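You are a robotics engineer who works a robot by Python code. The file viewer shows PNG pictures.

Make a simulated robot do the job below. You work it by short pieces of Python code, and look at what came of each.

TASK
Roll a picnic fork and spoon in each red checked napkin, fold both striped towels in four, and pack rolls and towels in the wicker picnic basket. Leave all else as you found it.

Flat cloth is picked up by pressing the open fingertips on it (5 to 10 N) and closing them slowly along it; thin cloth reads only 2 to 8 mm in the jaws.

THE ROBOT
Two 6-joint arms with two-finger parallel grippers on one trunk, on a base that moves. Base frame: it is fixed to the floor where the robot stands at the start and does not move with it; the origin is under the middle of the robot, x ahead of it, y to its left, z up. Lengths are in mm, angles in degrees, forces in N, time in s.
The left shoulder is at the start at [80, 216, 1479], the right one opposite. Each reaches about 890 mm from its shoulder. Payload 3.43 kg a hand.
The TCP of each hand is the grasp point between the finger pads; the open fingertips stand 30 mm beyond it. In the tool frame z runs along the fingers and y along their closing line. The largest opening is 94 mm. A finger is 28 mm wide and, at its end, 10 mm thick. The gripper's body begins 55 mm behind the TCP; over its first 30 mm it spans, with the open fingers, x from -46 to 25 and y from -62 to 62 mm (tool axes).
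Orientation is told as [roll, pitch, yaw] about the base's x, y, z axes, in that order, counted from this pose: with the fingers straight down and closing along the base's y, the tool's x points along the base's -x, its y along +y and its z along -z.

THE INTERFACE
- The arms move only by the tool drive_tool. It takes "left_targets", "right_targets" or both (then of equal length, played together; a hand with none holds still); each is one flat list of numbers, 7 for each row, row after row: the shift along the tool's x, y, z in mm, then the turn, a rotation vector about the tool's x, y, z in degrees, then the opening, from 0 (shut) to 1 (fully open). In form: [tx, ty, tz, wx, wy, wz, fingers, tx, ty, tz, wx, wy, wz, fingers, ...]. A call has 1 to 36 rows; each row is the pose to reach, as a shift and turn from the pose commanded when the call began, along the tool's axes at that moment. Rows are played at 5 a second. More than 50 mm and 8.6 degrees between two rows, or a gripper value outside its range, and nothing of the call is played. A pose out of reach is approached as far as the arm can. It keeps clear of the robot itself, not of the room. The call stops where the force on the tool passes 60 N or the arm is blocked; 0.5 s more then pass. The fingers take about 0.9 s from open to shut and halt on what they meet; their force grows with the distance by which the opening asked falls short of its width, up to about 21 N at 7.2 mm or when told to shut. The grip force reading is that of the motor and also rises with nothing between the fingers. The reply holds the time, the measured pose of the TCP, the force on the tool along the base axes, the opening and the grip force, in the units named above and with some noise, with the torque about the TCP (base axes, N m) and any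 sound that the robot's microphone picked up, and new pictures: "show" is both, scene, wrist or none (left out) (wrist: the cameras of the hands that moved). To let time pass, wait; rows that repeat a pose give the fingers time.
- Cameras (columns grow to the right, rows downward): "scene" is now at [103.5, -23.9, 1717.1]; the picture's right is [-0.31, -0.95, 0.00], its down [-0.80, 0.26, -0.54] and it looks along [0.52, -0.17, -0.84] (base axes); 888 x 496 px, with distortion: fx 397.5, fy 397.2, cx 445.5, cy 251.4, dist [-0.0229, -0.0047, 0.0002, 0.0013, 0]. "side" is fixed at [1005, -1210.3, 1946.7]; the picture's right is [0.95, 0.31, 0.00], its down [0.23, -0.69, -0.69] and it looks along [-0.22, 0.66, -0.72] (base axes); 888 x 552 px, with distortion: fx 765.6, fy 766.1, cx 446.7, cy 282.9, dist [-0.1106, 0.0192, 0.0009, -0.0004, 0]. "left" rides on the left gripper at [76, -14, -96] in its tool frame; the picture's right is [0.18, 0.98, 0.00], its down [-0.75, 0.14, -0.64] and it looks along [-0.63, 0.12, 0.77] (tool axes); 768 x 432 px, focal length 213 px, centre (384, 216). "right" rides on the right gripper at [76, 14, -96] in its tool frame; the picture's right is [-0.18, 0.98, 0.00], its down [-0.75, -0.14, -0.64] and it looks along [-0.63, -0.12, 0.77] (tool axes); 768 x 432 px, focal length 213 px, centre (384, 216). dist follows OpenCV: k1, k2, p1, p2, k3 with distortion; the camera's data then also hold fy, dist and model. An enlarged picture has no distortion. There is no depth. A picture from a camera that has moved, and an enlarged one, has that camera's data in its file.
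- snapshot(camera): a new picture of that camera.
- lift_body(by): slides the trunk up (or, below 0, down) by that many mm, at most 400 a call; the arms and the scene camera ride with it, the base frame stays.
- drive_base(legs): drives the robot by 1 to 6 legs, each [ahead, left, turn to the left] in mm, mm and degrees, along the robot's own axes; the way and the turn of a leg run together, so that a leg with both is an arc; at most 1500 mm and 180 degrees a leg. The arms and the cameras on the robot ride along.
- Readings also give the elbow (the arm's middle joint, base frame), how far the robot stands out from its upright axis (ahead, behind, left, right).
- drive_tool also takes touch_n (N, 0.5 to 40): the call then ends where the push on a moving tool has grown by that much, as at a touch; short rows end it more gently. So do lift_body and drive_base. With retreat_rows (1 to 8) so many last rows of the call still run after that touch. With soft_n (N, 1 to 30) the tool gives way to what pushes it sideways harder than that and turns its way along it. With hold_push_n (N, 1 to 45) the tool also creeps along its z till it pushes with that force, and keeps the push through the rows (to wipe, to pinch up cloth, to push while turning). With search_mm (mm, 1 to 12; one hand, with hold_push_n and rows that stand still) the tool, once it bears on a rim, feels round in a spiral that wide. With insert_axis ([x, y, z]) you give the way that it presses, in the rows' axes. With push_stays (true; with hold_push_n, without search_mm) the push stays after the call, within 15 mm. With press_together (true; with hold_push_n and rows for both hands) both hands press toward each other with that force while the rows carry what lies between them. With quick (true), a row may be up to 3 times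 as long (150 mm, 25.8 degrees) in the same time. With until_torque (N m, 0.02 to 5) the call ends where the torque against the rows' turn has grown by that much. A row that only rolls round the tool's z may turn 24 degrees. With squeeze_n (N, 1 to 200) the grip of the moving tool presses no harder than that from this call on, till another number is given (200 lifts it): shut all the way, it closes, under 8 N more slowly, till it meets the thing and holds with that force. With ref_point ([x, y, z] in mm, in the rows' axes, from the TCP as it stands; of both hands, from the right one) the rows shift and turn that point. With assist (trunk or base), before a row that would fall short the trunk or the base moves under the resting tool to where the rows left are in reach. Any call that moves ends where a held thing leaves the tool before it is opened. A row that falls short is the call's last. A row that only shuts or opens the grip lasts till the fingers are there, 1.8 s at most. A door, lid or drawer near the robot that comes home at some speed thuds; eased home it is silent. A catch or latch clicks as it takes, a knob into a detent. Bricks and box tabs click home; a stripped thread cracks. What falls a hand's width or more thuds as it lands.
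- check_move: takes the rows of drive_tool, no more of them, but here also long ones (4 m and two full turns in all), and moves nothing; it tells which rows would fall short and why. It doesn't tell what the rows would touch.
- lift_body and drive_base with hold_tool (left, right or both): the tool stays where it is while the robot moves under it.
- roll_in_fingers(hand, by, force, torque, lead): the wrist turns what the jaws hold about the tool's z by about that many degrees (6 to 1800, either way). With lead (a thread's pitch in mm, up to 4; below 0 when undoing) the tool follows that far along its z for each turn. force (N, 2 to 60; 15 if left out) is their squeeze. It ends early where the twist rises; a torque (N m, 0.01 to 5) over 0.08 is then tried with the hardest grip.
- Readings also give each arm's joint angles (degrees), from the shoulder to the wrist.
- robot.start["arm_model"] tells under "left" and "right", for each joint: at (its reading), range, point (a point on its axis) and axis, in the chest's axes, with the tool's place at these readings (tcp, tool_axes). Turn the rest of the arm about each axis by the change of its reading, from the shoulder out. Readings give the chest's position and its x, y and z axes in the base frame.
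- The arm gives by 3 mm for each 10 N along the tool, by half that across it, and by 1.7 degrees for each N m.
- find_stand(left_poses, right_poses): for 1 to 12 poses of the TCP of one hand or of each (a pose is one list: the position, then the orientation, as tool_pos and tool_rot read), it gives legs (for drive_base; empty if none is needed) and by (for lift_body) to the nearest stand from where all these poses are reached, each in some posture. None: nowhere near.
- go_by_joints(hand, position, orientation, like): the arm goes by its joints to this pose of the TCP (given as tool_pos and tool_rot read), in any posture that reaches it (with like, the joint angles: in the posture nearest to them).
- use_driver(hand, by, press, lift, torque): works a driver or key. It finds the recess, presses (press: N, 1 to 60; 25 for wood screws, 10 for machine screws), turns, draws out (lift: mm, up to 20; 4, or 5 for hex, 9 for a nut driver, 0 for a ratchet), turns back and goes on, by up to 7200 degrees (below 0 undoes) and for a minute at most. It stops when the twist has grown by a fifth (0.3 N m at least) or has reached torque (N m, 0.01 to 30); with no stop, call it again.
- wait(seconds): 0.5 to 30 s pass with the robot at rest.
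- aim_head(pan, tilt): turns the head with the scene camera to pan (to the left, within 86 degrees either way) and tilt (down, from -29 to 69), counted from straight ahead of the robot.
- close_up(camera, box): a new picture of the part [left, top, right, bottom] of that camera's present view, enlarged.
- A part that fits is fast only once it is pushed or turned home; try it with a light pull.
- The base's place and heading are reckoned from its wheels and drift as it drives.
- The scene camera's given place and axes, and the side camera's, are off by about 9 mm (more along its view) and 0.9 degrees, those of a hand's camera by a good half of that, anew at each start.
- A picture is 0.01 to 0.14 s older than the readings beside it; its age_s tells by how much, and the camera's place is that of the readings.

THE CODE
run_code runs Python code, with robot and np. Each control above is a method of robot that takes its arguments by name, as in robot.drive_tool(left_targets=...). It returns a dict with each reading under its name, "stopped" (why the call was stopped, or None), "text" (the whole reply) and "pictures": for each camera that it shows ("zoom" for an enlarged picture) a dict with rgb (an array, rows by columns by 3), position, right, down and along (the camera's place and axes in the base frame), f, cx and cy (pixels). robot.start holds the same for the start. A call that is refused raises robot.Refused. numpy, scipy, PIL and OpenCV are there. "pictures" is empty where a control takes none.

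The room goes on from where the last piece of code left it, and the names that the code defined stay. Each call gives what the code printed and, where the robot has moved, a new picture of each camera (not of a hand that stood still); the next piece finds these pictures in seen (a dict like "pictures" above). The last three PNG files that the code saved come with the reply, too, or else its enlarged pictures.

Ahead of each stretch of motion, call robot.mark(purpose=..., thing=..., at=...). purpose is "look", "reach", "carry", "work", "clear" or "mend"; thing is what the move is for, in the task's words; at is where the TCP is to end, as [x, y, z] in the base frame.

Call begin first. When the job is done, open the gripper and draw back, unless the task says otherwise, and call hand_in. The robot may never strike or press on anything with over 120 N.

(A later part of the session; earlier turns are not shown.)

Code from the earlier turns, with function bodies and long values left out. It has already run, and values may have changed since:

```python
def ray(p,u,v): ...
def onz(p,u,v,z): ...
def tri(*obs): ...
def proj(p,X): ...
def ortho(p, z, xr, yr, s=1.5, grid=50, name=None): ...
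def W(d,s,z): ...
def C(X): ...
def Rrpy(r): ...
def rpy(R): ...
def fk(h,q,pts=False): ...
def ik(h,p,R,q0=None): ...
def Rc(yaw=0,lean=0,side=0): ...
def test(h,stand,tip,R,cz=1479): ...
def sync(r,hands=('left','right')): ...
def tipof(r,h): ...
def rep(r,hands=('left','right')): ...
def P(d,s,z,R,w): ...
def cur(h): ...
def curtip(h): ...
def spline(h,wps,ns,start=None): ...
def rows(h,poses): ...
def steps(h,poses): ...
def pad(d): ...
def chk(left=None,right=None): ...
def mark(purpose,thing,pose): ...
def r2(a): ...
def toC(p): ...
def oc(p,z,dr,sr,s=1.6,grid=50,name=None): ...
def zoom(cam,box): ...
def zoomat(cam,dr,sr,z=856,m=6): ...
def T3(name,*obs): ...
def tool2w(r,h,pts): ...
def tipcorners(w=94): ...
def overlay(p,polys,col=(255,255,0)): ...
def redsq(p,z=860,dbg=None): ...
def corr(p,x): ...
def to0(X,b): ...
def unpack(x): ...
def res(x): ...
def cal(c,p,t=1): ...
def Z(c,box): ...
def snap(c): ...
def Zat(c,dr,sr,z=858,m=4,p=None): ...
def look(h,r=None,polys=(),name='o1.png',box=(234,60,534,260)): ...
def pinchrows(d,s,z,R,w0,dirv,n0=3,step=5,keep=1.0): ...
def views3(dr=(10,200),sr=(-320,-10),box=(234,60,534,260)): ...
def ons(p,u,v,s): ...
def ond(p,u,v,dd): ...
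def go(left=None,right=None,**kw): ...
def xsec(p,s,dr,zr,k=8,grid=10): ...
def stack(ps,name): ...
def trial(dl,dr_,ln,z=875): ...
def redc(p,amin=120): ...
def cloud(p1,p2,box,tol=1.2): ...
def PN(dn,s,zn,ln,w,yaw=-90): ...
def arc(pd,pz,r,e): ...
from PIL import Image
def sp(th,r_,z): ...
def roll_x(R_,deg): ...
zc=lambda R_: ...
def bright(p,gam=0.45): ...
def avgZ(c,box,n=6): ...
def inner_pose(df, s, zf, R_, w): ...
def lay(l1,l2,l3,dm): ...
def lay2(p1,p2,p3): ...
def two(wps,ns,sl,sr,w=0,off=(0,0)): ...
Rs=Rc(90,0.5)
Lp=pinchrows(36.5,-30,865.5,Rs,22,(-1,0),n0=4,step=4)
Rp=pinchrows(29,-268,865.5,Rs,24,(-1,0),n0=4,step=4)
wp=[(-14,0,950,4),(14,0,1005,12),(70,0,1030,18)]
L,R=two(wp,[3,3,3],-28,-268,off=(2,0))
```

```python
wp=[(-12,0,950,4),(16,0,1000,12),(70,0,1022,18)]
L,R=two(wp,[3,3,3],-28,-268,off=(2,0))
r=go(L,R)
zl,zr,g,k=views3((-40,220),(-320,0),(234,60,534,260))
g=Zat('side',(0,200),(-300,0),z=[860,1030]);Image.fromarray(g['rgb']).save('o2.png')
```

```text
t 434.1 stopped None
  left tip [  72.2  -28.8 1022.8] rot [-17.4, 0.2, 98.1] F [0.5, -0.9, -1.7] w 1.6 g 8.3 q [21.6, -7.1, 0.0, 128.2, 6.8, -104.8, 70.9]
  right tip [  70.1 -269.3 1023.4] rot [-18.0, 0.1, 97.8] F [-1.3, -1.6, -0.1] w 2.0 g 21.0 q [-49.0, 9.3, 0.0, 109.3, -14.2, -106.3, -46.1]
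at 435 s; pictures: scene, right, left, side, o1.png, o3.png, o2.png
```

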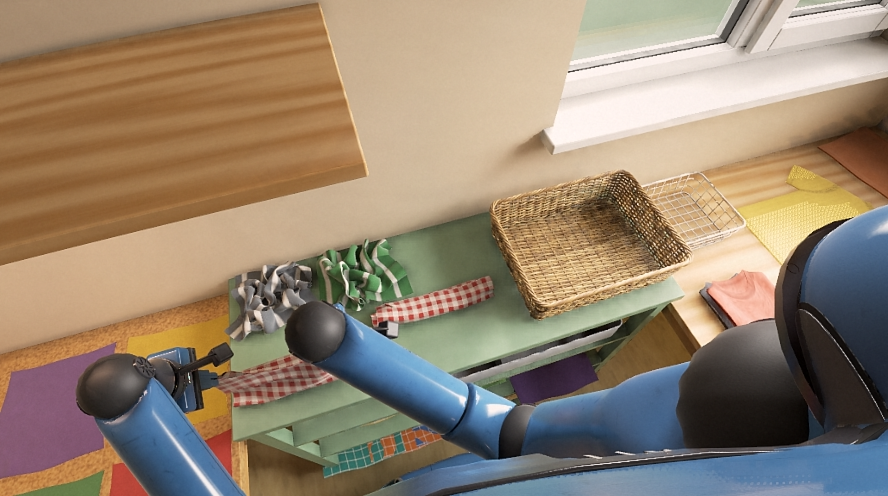

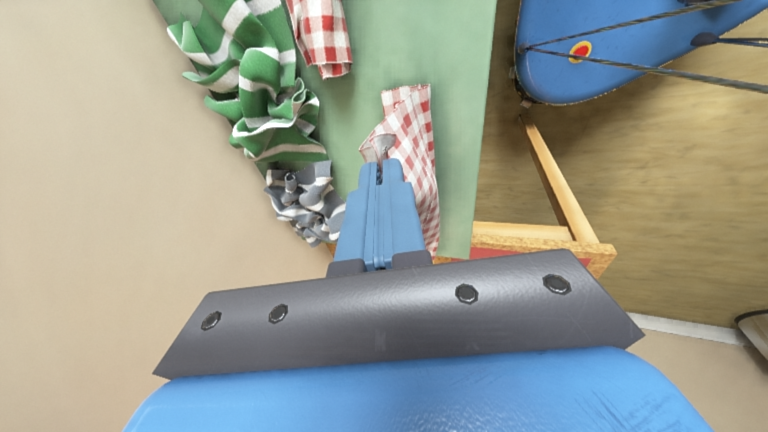

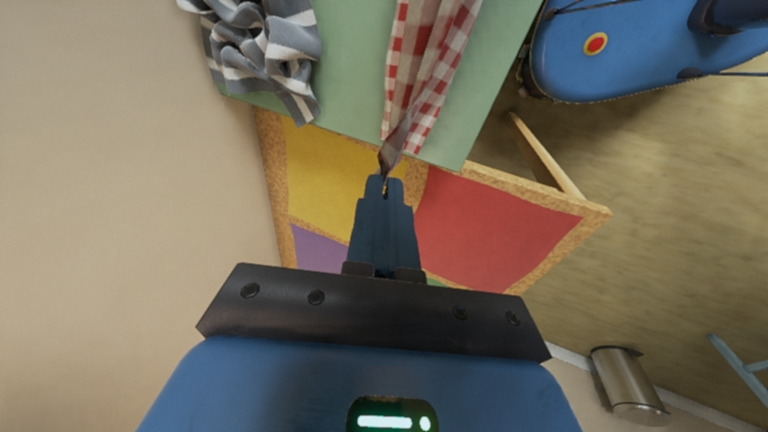

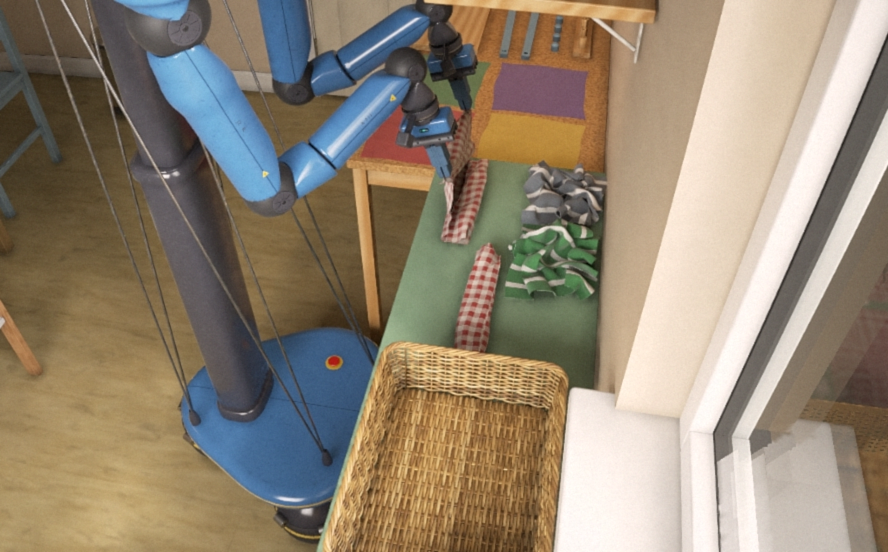

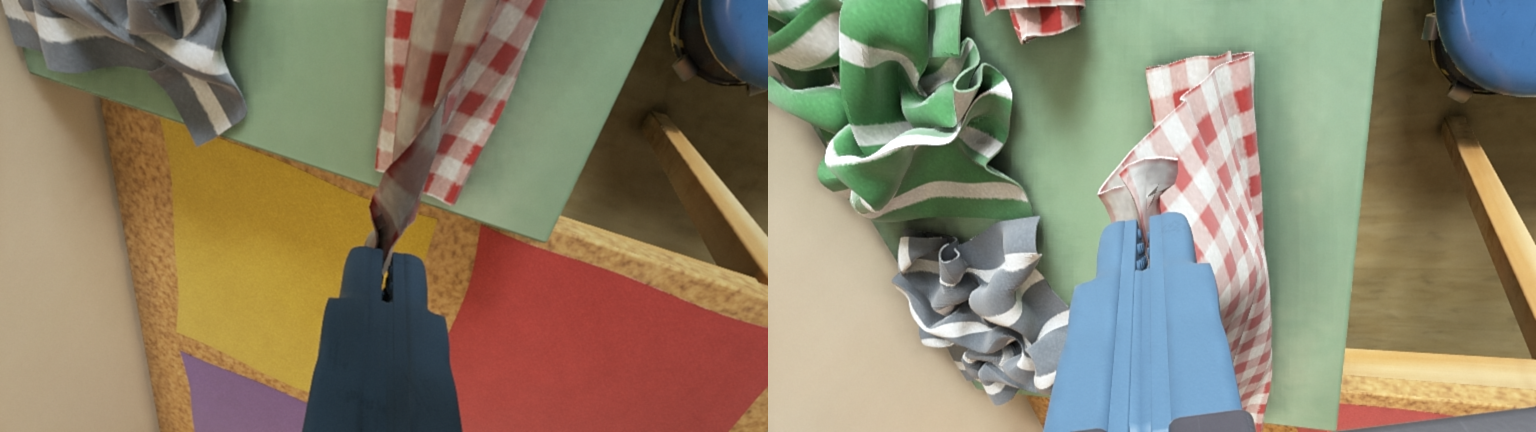

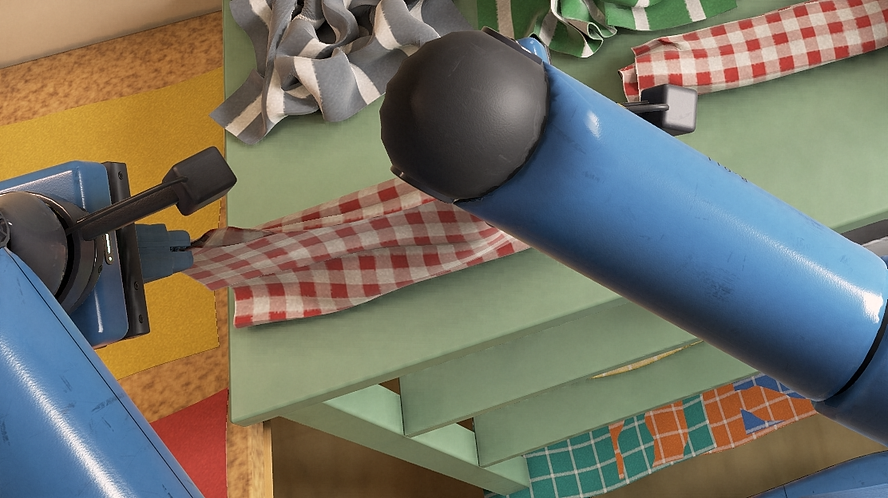

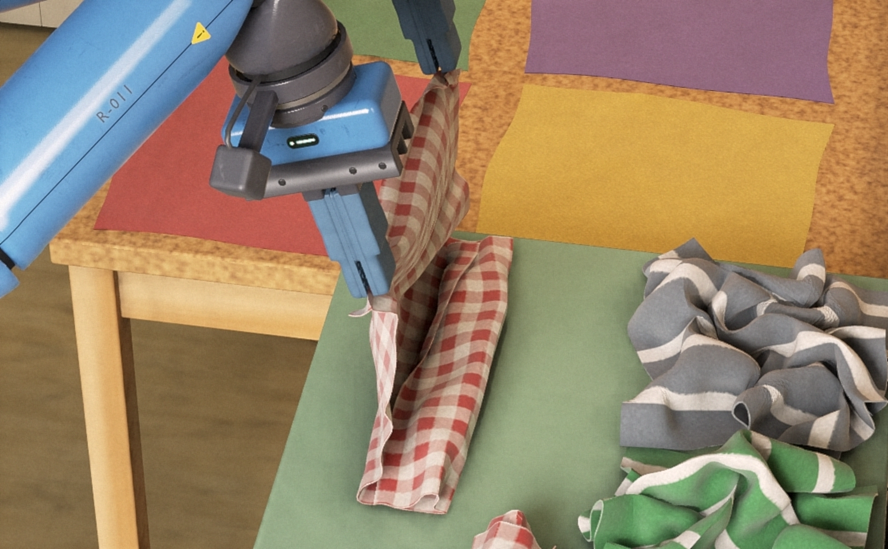

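```python
wp=[(112,0,1037,20),(162,0,1023,22),(206,0,990,22),(236,0,950,22),(243,0,928,22),(230,0,912,22)]
L,R=two(wp,[2,2,2,2,2,2],-28,-268,off=(0,0))
chk(L,R)
r=go(L,R)
zl,zr,g,k=views3((40,280),(-320,0),(234,60,634,260))
```

```text
{'left': (12, (np.float64(27.7), np.float64(1.0))), 'right': (12, (np.float64(27.7), np.float64(1.0)))} every row is in reach
t 437.7 stopped None
  left tip [229.  -28.1 911.7] rot [-21.8, -0.1, 98.1] F [0.3, 0.0, -1.2] w 1.6 g 8.4 q [14.3, 9.4, 0.0, 87.7, 5.4, -75.9, 75.2]
  right tip [ 229.8 -269.1  912.1] rot [-21.8, 0.1, 97.8] F [-1.4, -1.2, 0.3] w 2.0 g 21.1 q [-36.2, 23.7, 0.0, 67.3, -13.5, -73.7, -51.5]
at 438 s; pictures: scene, right, left, side, o1.png, o2.png, o3.png
```

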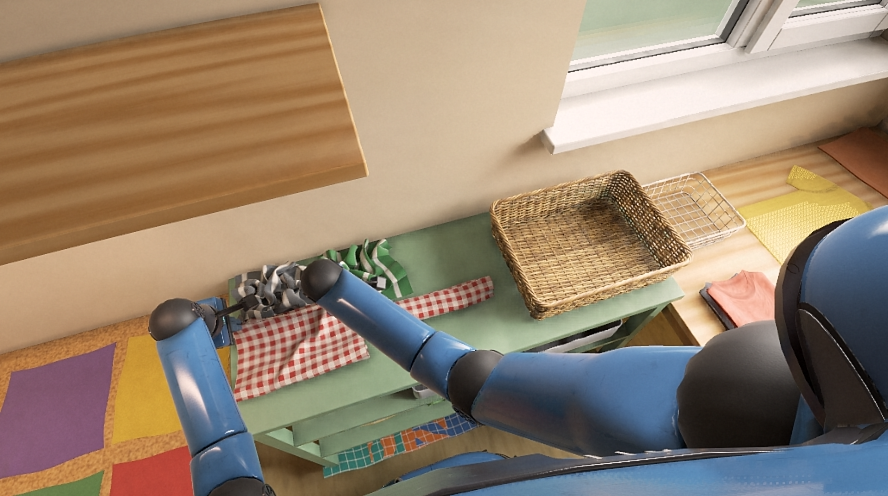

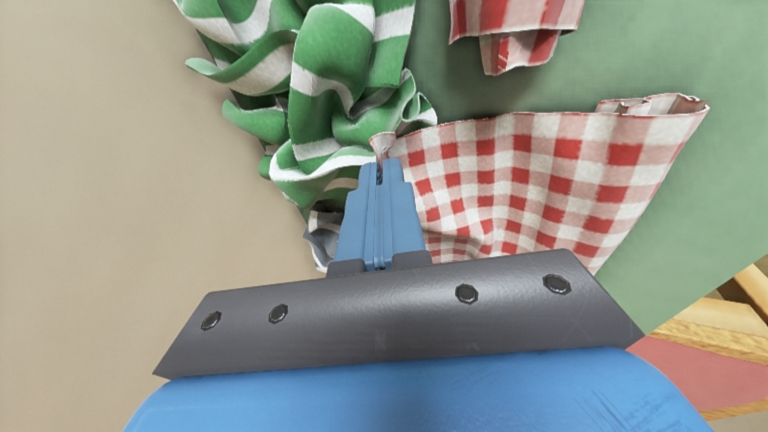

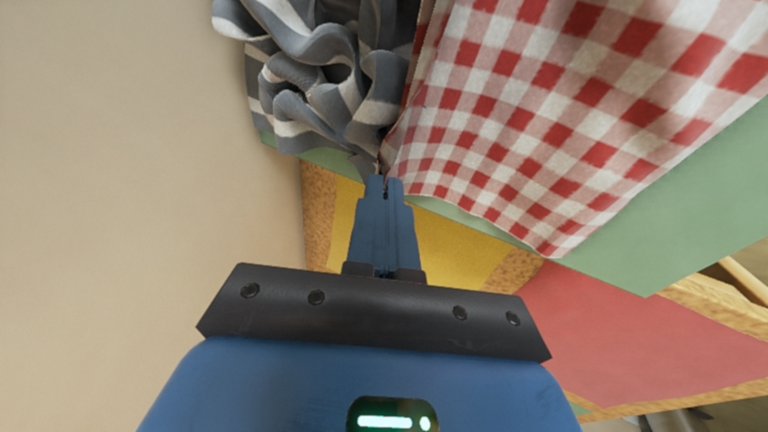

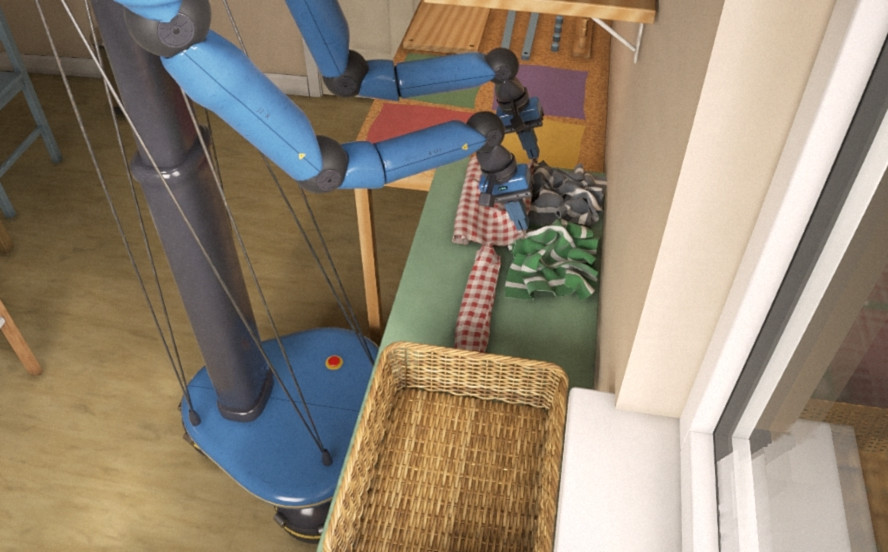

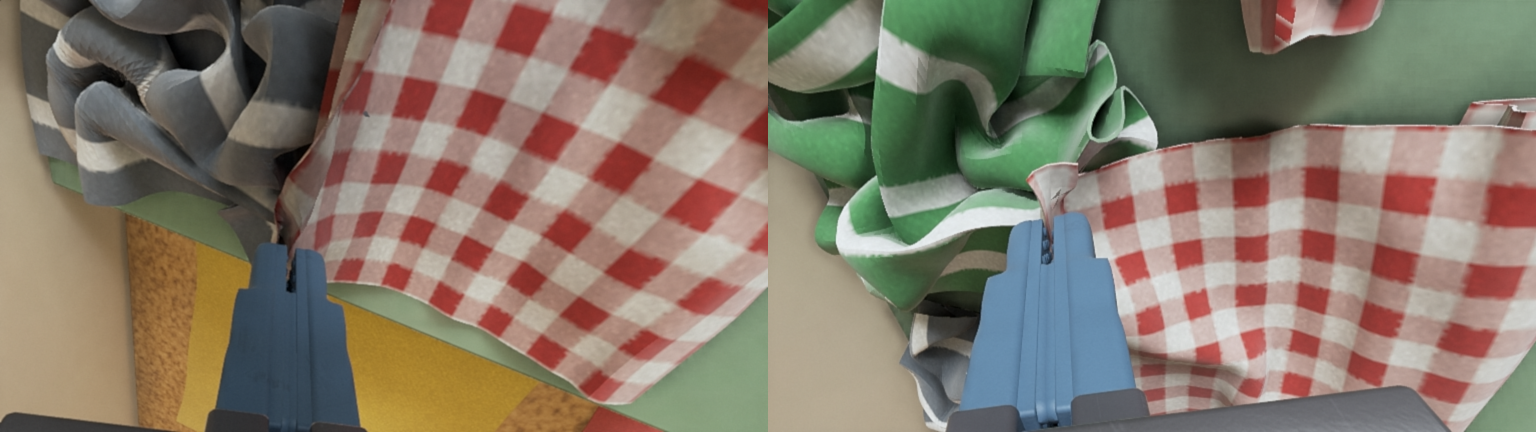

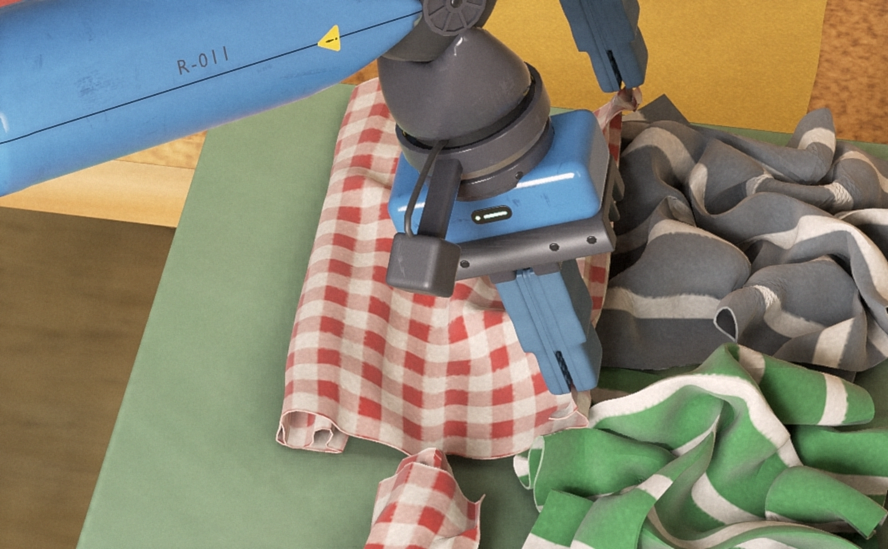

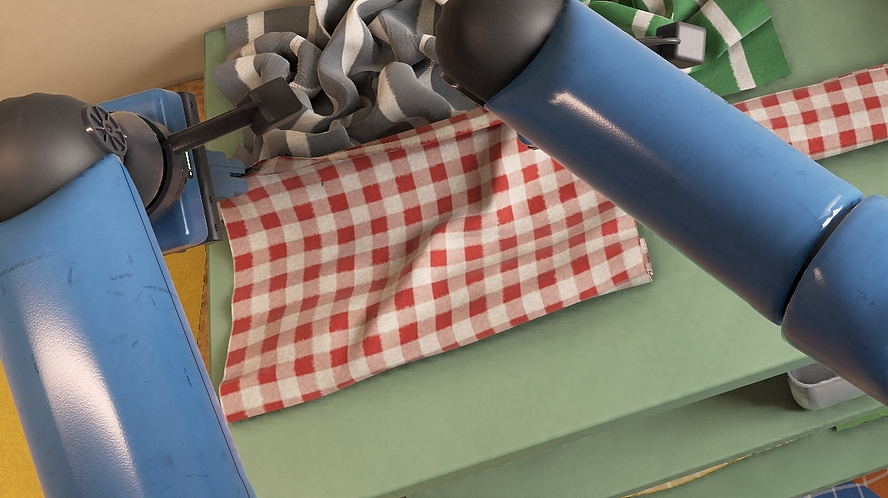

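```python
m=oc(k,868,(40,280),(-320,20),2.5,20);Image.fromarray(m).save('o1.png')
T3('R near',(g,277,440),(k,653,281))
T3('R far',(g,348,450),(k,645,238),(zr,1473-768,102))
print([C(onz(zl,u,v,865)).round(1) for u,v in [(625,403),(700,345),(595,403)]])
zl2=snap('left');print([C(onz(zl2,u,v,868)).round(1) for u,v in [(640,187),(700,143),(766,97)]])
z3=Zat('side',(80,140),(-300,-270),z=[860,890]);Image.fromarray(z3['rgb']).save('o3.png')
```

```text
R near [  86.5 -291.2  861.9] [1.0, 1.0]
R far [ 120.7 -290.8  860.2] [2.1, 2.5, 0.8]
[array([ 83. ,  -1.9, 865. ]), array([ 80.9, -37.6, 865. ]), array([ 91.6,   3.9, 865. ])]
[array([ 85. , -71.6, 868. ]), array([  81.7, -100.1,  868. ]), array([  78.2, -122.5,  868. ])]
at 438 s; pictures: o1.png, o3.png
```

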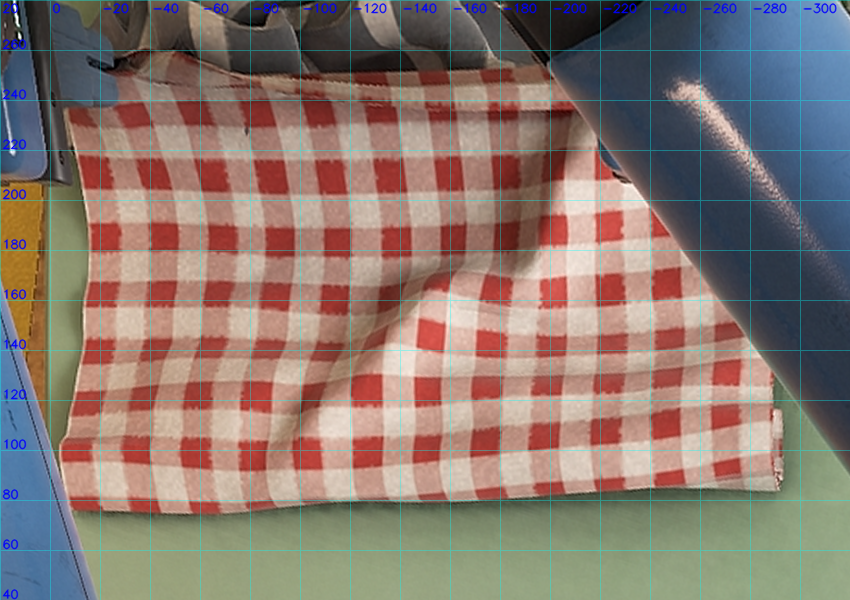

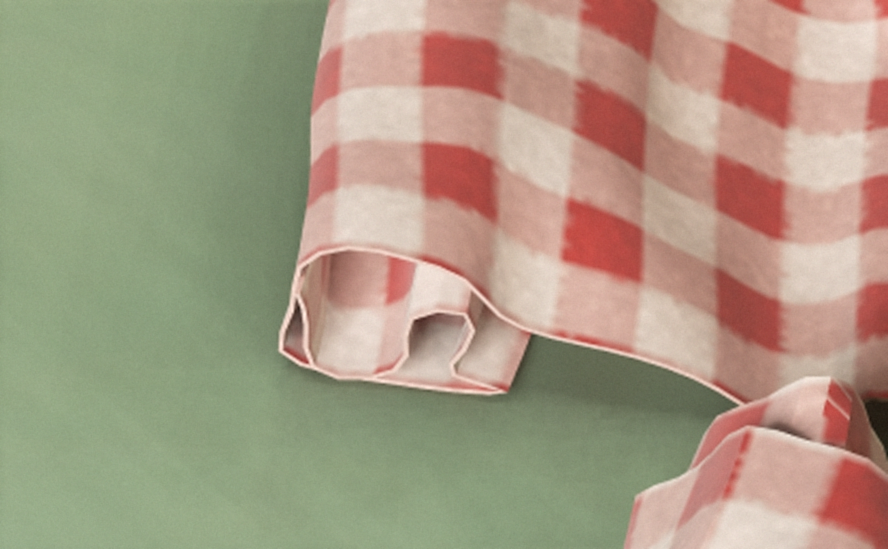

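```python
Rl=Rc(90,22);Rs=Rc(90,1)
L=[P(230,-28,912,Rl,16)];R=[P(230,-268,912,Rl,16)]
L+=spline('left',[P(220,-28,938,Rc(90,19),24),P(150,-27,935,Rc(90,8),46),P(103,-26,897,Rs,58)],[2,3,3],start=L[-1])
R+=spline('right',[P(220,-268,938,Rc(90,19),22),P(150,-273,935,Rc(90,8),40),P(106,-276,897,Rs,50)],[2,3,3],start=R[-1])
chk(L,R)
mark('reach','red checked napkin 1: the two empty ends of the roll',P(103,-26,862,Rs,58))
r=go(L,R)
zl,zr,g,k=views3((40,280),(-320,0),(264,90,504,240))
```

```text
{'left': (9, (np.float64(25.9), np.float64(3.7))), 'right': (9, (np.float64(26.2), np.float64(3.7)))} every row is in reach
t 440.5 stopped None
  left tip [101.9 -26.5 897.4] rot [-0.6, -0.1, 98.1] F [-0.3, -1.5, -0.3] w 57.6 g 0.1 q [16.2, 2.9, 0.0, 96.2, 0.1, -98.4, 73.6]
  right tip [ 105.5 -277.5  898.1] rot [-1.1, 0.0, 97.9] F [1.0, 0.0, -1.1] w 49.9 g 0.1 q [-38.4, 16.7, 0.0, 78.3, -0.7, -94.1, -51.2]
at 441 s; pictures: scene, right, left, side, o1.png, o2.png, o3.png
```

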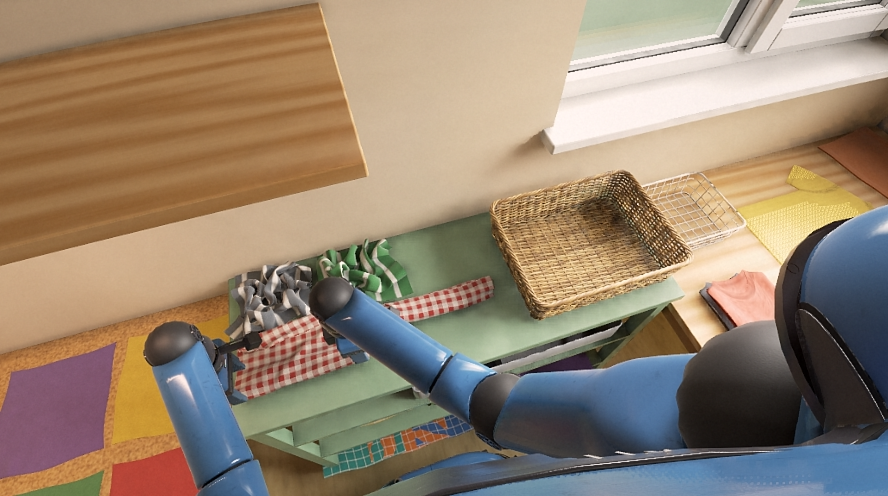

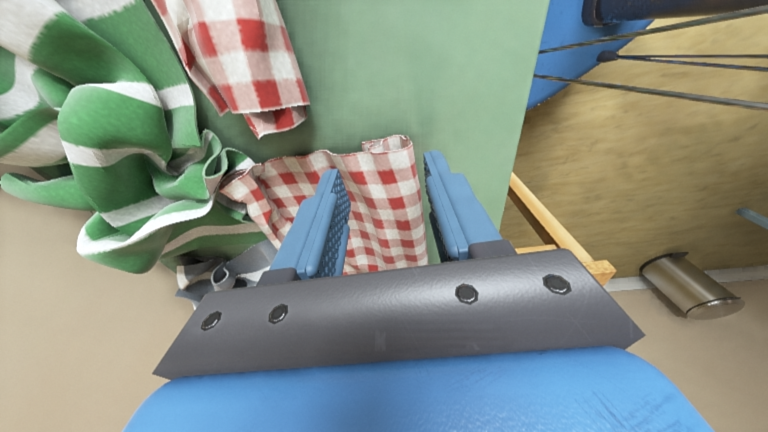

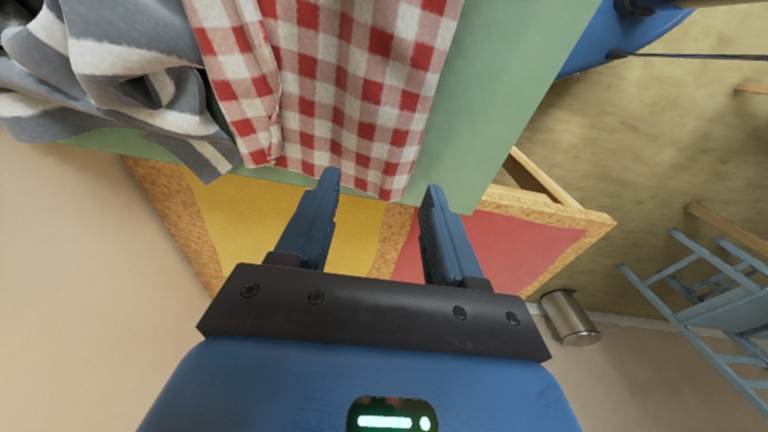

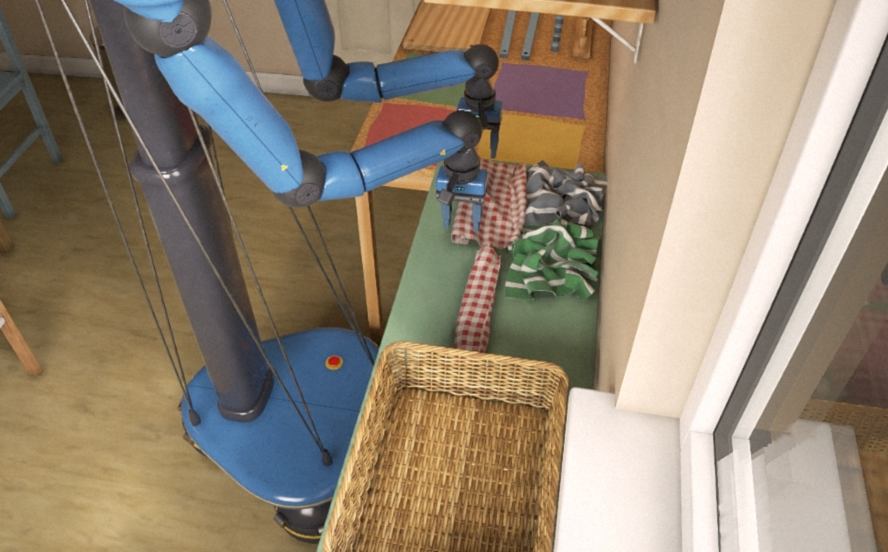

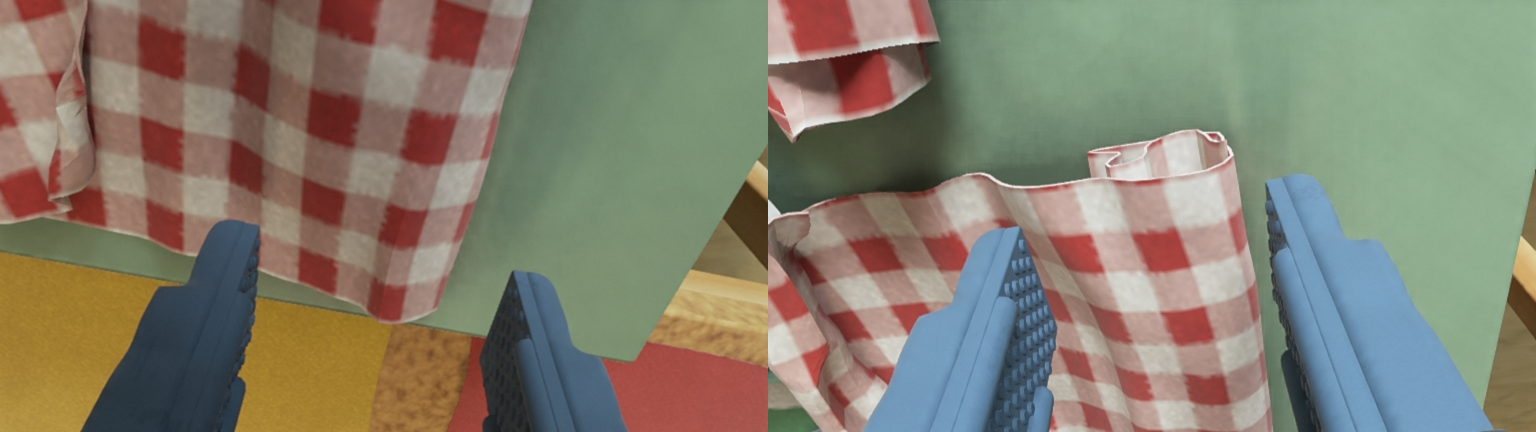

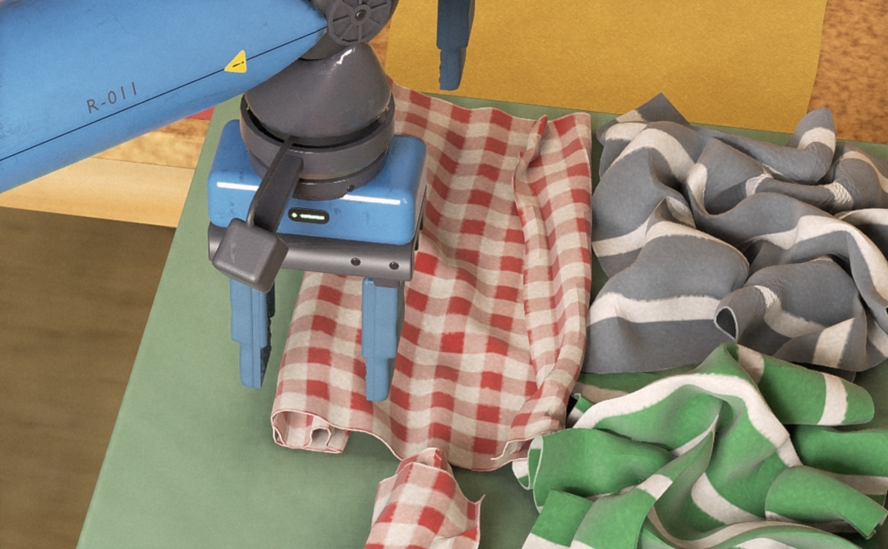

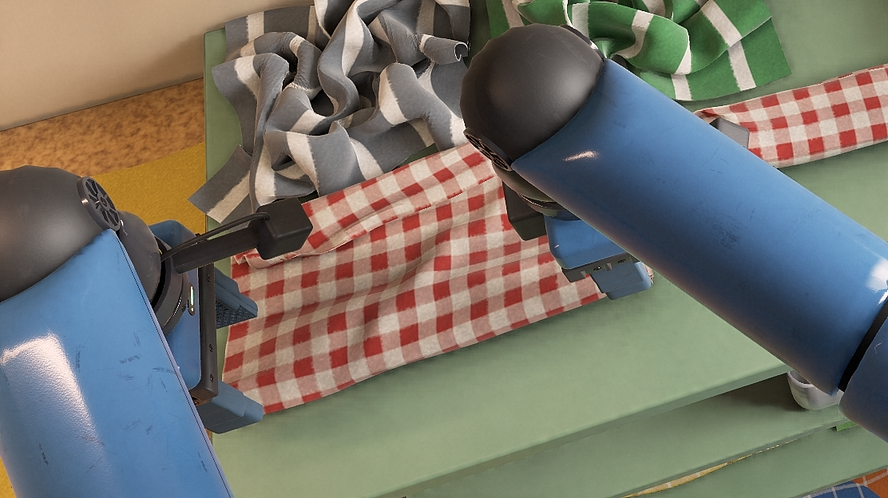

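```python
print('L near',[C(onz(zl,u,v,866)).round(1) for u,v in [(438,312),(460,240),(490,150),(520,50)]])
print('L end',[C(onz(zl,u,v,868)).round(1) for u,v in [(390,322),(320,285),(270,272),(150,238)]])
print('R near',[C(onz(zr,u-768,v,870)).round(1) for u,v in [(1234,155),(1245,230),(1260,330)]])
T3('R far',(zr,1088-768,151),(g,340,450))
T3('R top end',(zr,1170-768,178),(g,305,412))
```

```text
L near [array([ 79.7,  -3.3, 866. ]), array([ 79.9, -28.6, 866. ]), array([ 79.4, -55. , 866. ]), array([ 79.8, -78.8, 866. ])]
L end [array([ 93.7,   2.2, 868. ]), array([116.8,  -6.6, 868. ]), array([131.7,  -8. , 868. ]), array([166., -12., 868.])]
R near [array([  84.6, -285.9,  870. ]), array([  83.8, -265.5,  870. ]), array([  82.4, -232.1,  870. ])]
R far [ 119.6 -290.7  861.5] [1.0, 1.0]
R top end [ 100.3 -287.   879.6] [0.2, 0.2]
at 441 s; pictures: none, as the robot has not moved
```

```python
Rs=Rc(90,1)
L=spline('left',[P(104.5,-25,864,Rs,58)],[3]);R=spline('right',[P(105,-275.5,864,Rs,52)],[3])
r=go(L,R)
def symrows(d,s,z,R_,w0,n0=3,n=4):
    ws=[w0]*n0+list(np.linspace(w0,0,n+1)[1:])+[0]
    return [P(d+0.02*i,s,z,R_,w) for i,w in enumerate(ws)]
r=go(symrows(104.5,-25,863.5,Rs,58),symrows(105,-275.5,863.5,Rs,52),hold_push_n=5)
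zl,zr,g,k=views3((40,280),(-320,0),(264,90,504,240))
```

```text
t 441.7 stopped None
  left tip [103.7 -25.2 864.4] rot [-0.7, -0.1, 98.1] F [-0.2, -1.1, -1.5] w 57.6 g 0.2 q [16.4, 3.3, 0.0, 89.8, 0.1, -92.4, 73.5]
  right tip [ 104.3 -276.7  864.7] rot [-1.0, 0.1, 97.9] F [0.4, 0.8, -0.6] w 52.9 g 0.1 q [-38.6, 17.3, 0.0, 71.5, -0.7, -88.0, -51.0]
t 449.8 stopped None
  left tip [103.7 -25.8 860.9] rot [-0.7, 0.1, 97.9] F [1.3, -1.4, 3.7] w 8.6 g 11.1 q [16.4, 3.5, 0.0, 88.9, 0.3, -91.8, 73.3]
  right tip [ 105.2 -276.7  861.2] rot [-1.0, 0.0, 97.8] F [-0.8, 0.6, 6.1] w 6.6 g 6.1 q [-38.5, 17.6, 0.0, 70.4, -0.6, -87.1, -51.1]
at 450 s; pictures: scene, right, left, side, o1.png, o2.png, o3.png
```

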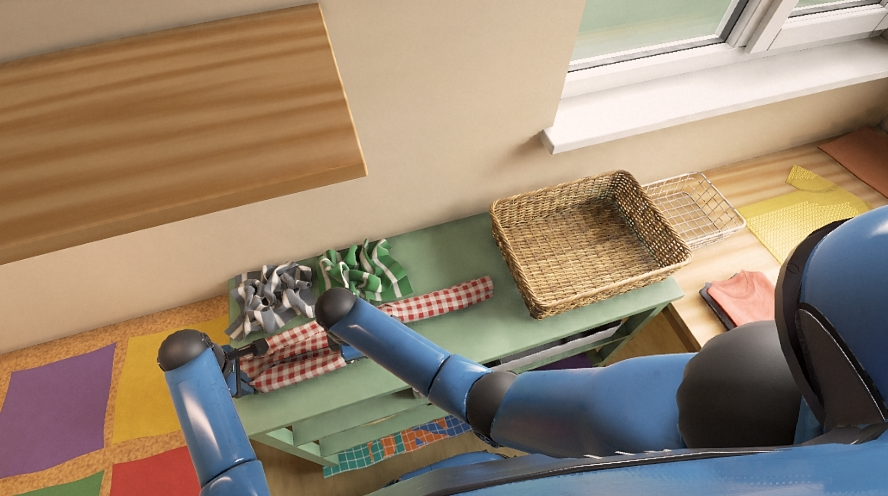

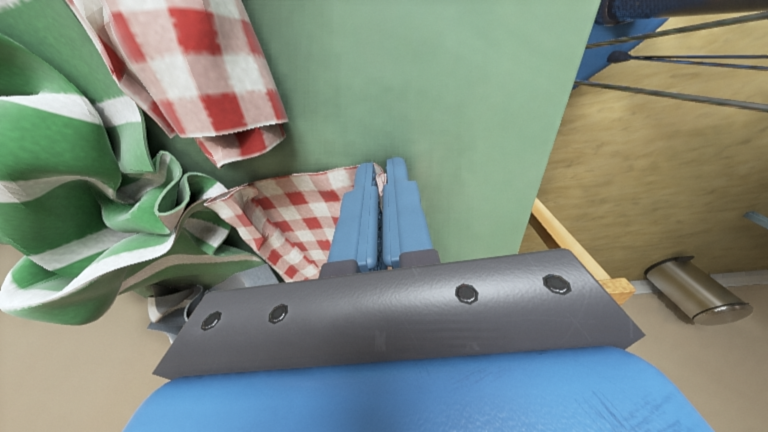

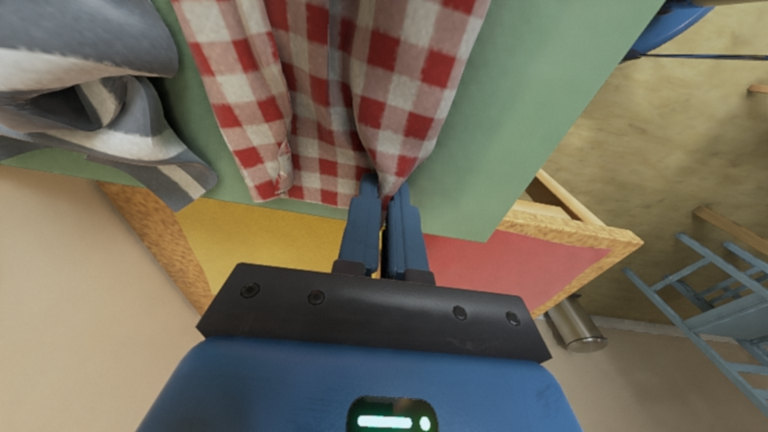

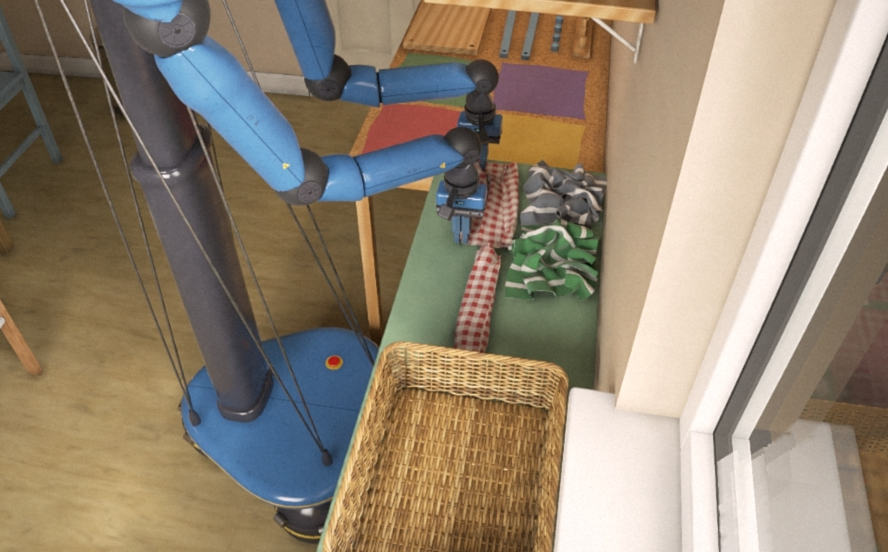

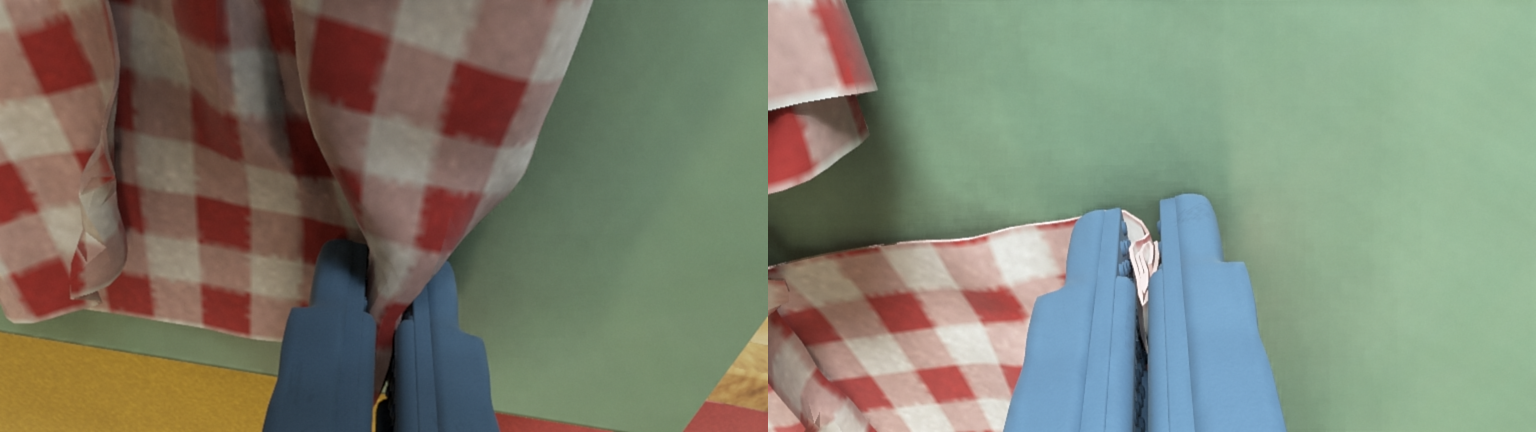

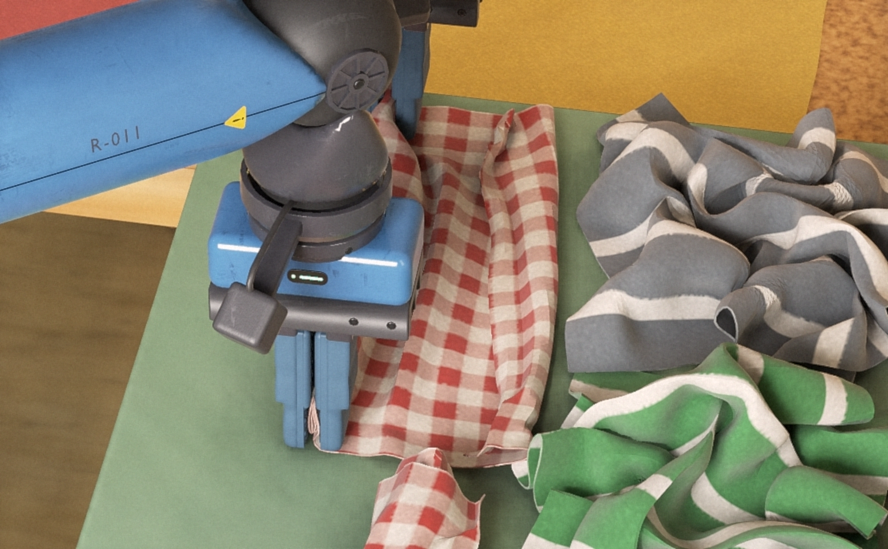

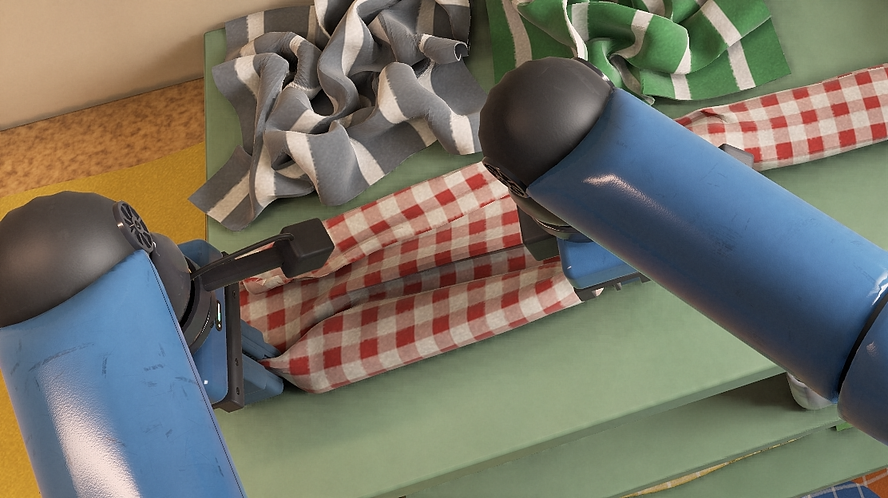

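```python
L,R=two([(104,0,868,1),(102,0,895,2)],[2,3],-24,-277.5)
mark('work','red checked napkin 1: roll on, tail under the core',P(161,-24,868,Rc(90,1),0))
r=go(L,R)
zl,zr,g,k=views3((40,280),(-320,0),(264,40,504,240))
```

```text
t 451.2 stopped None
  left tip [102.3 -25.1 895.8] rot [-1.9, 0.0, 98.0] F [-0.7, -0.7, -2.2] w 7.5 g 9.3 q [16.7, 2.3, 0.0, 96.6, 0.5, -97.1, 73.1]
  right tip [ 100.5 -277.9  896.3] rot [-1.9, 0.4, 97.8] F [0.9, 1.7, -1.6] w 6.5 g 6.0 q [-39.2, 15.8, 0.0, 79.2, -1.5, -93.8, -50.4]
at 451 s; pictures: scene, right, left, side, o1.png, o2.png, o3.png
```

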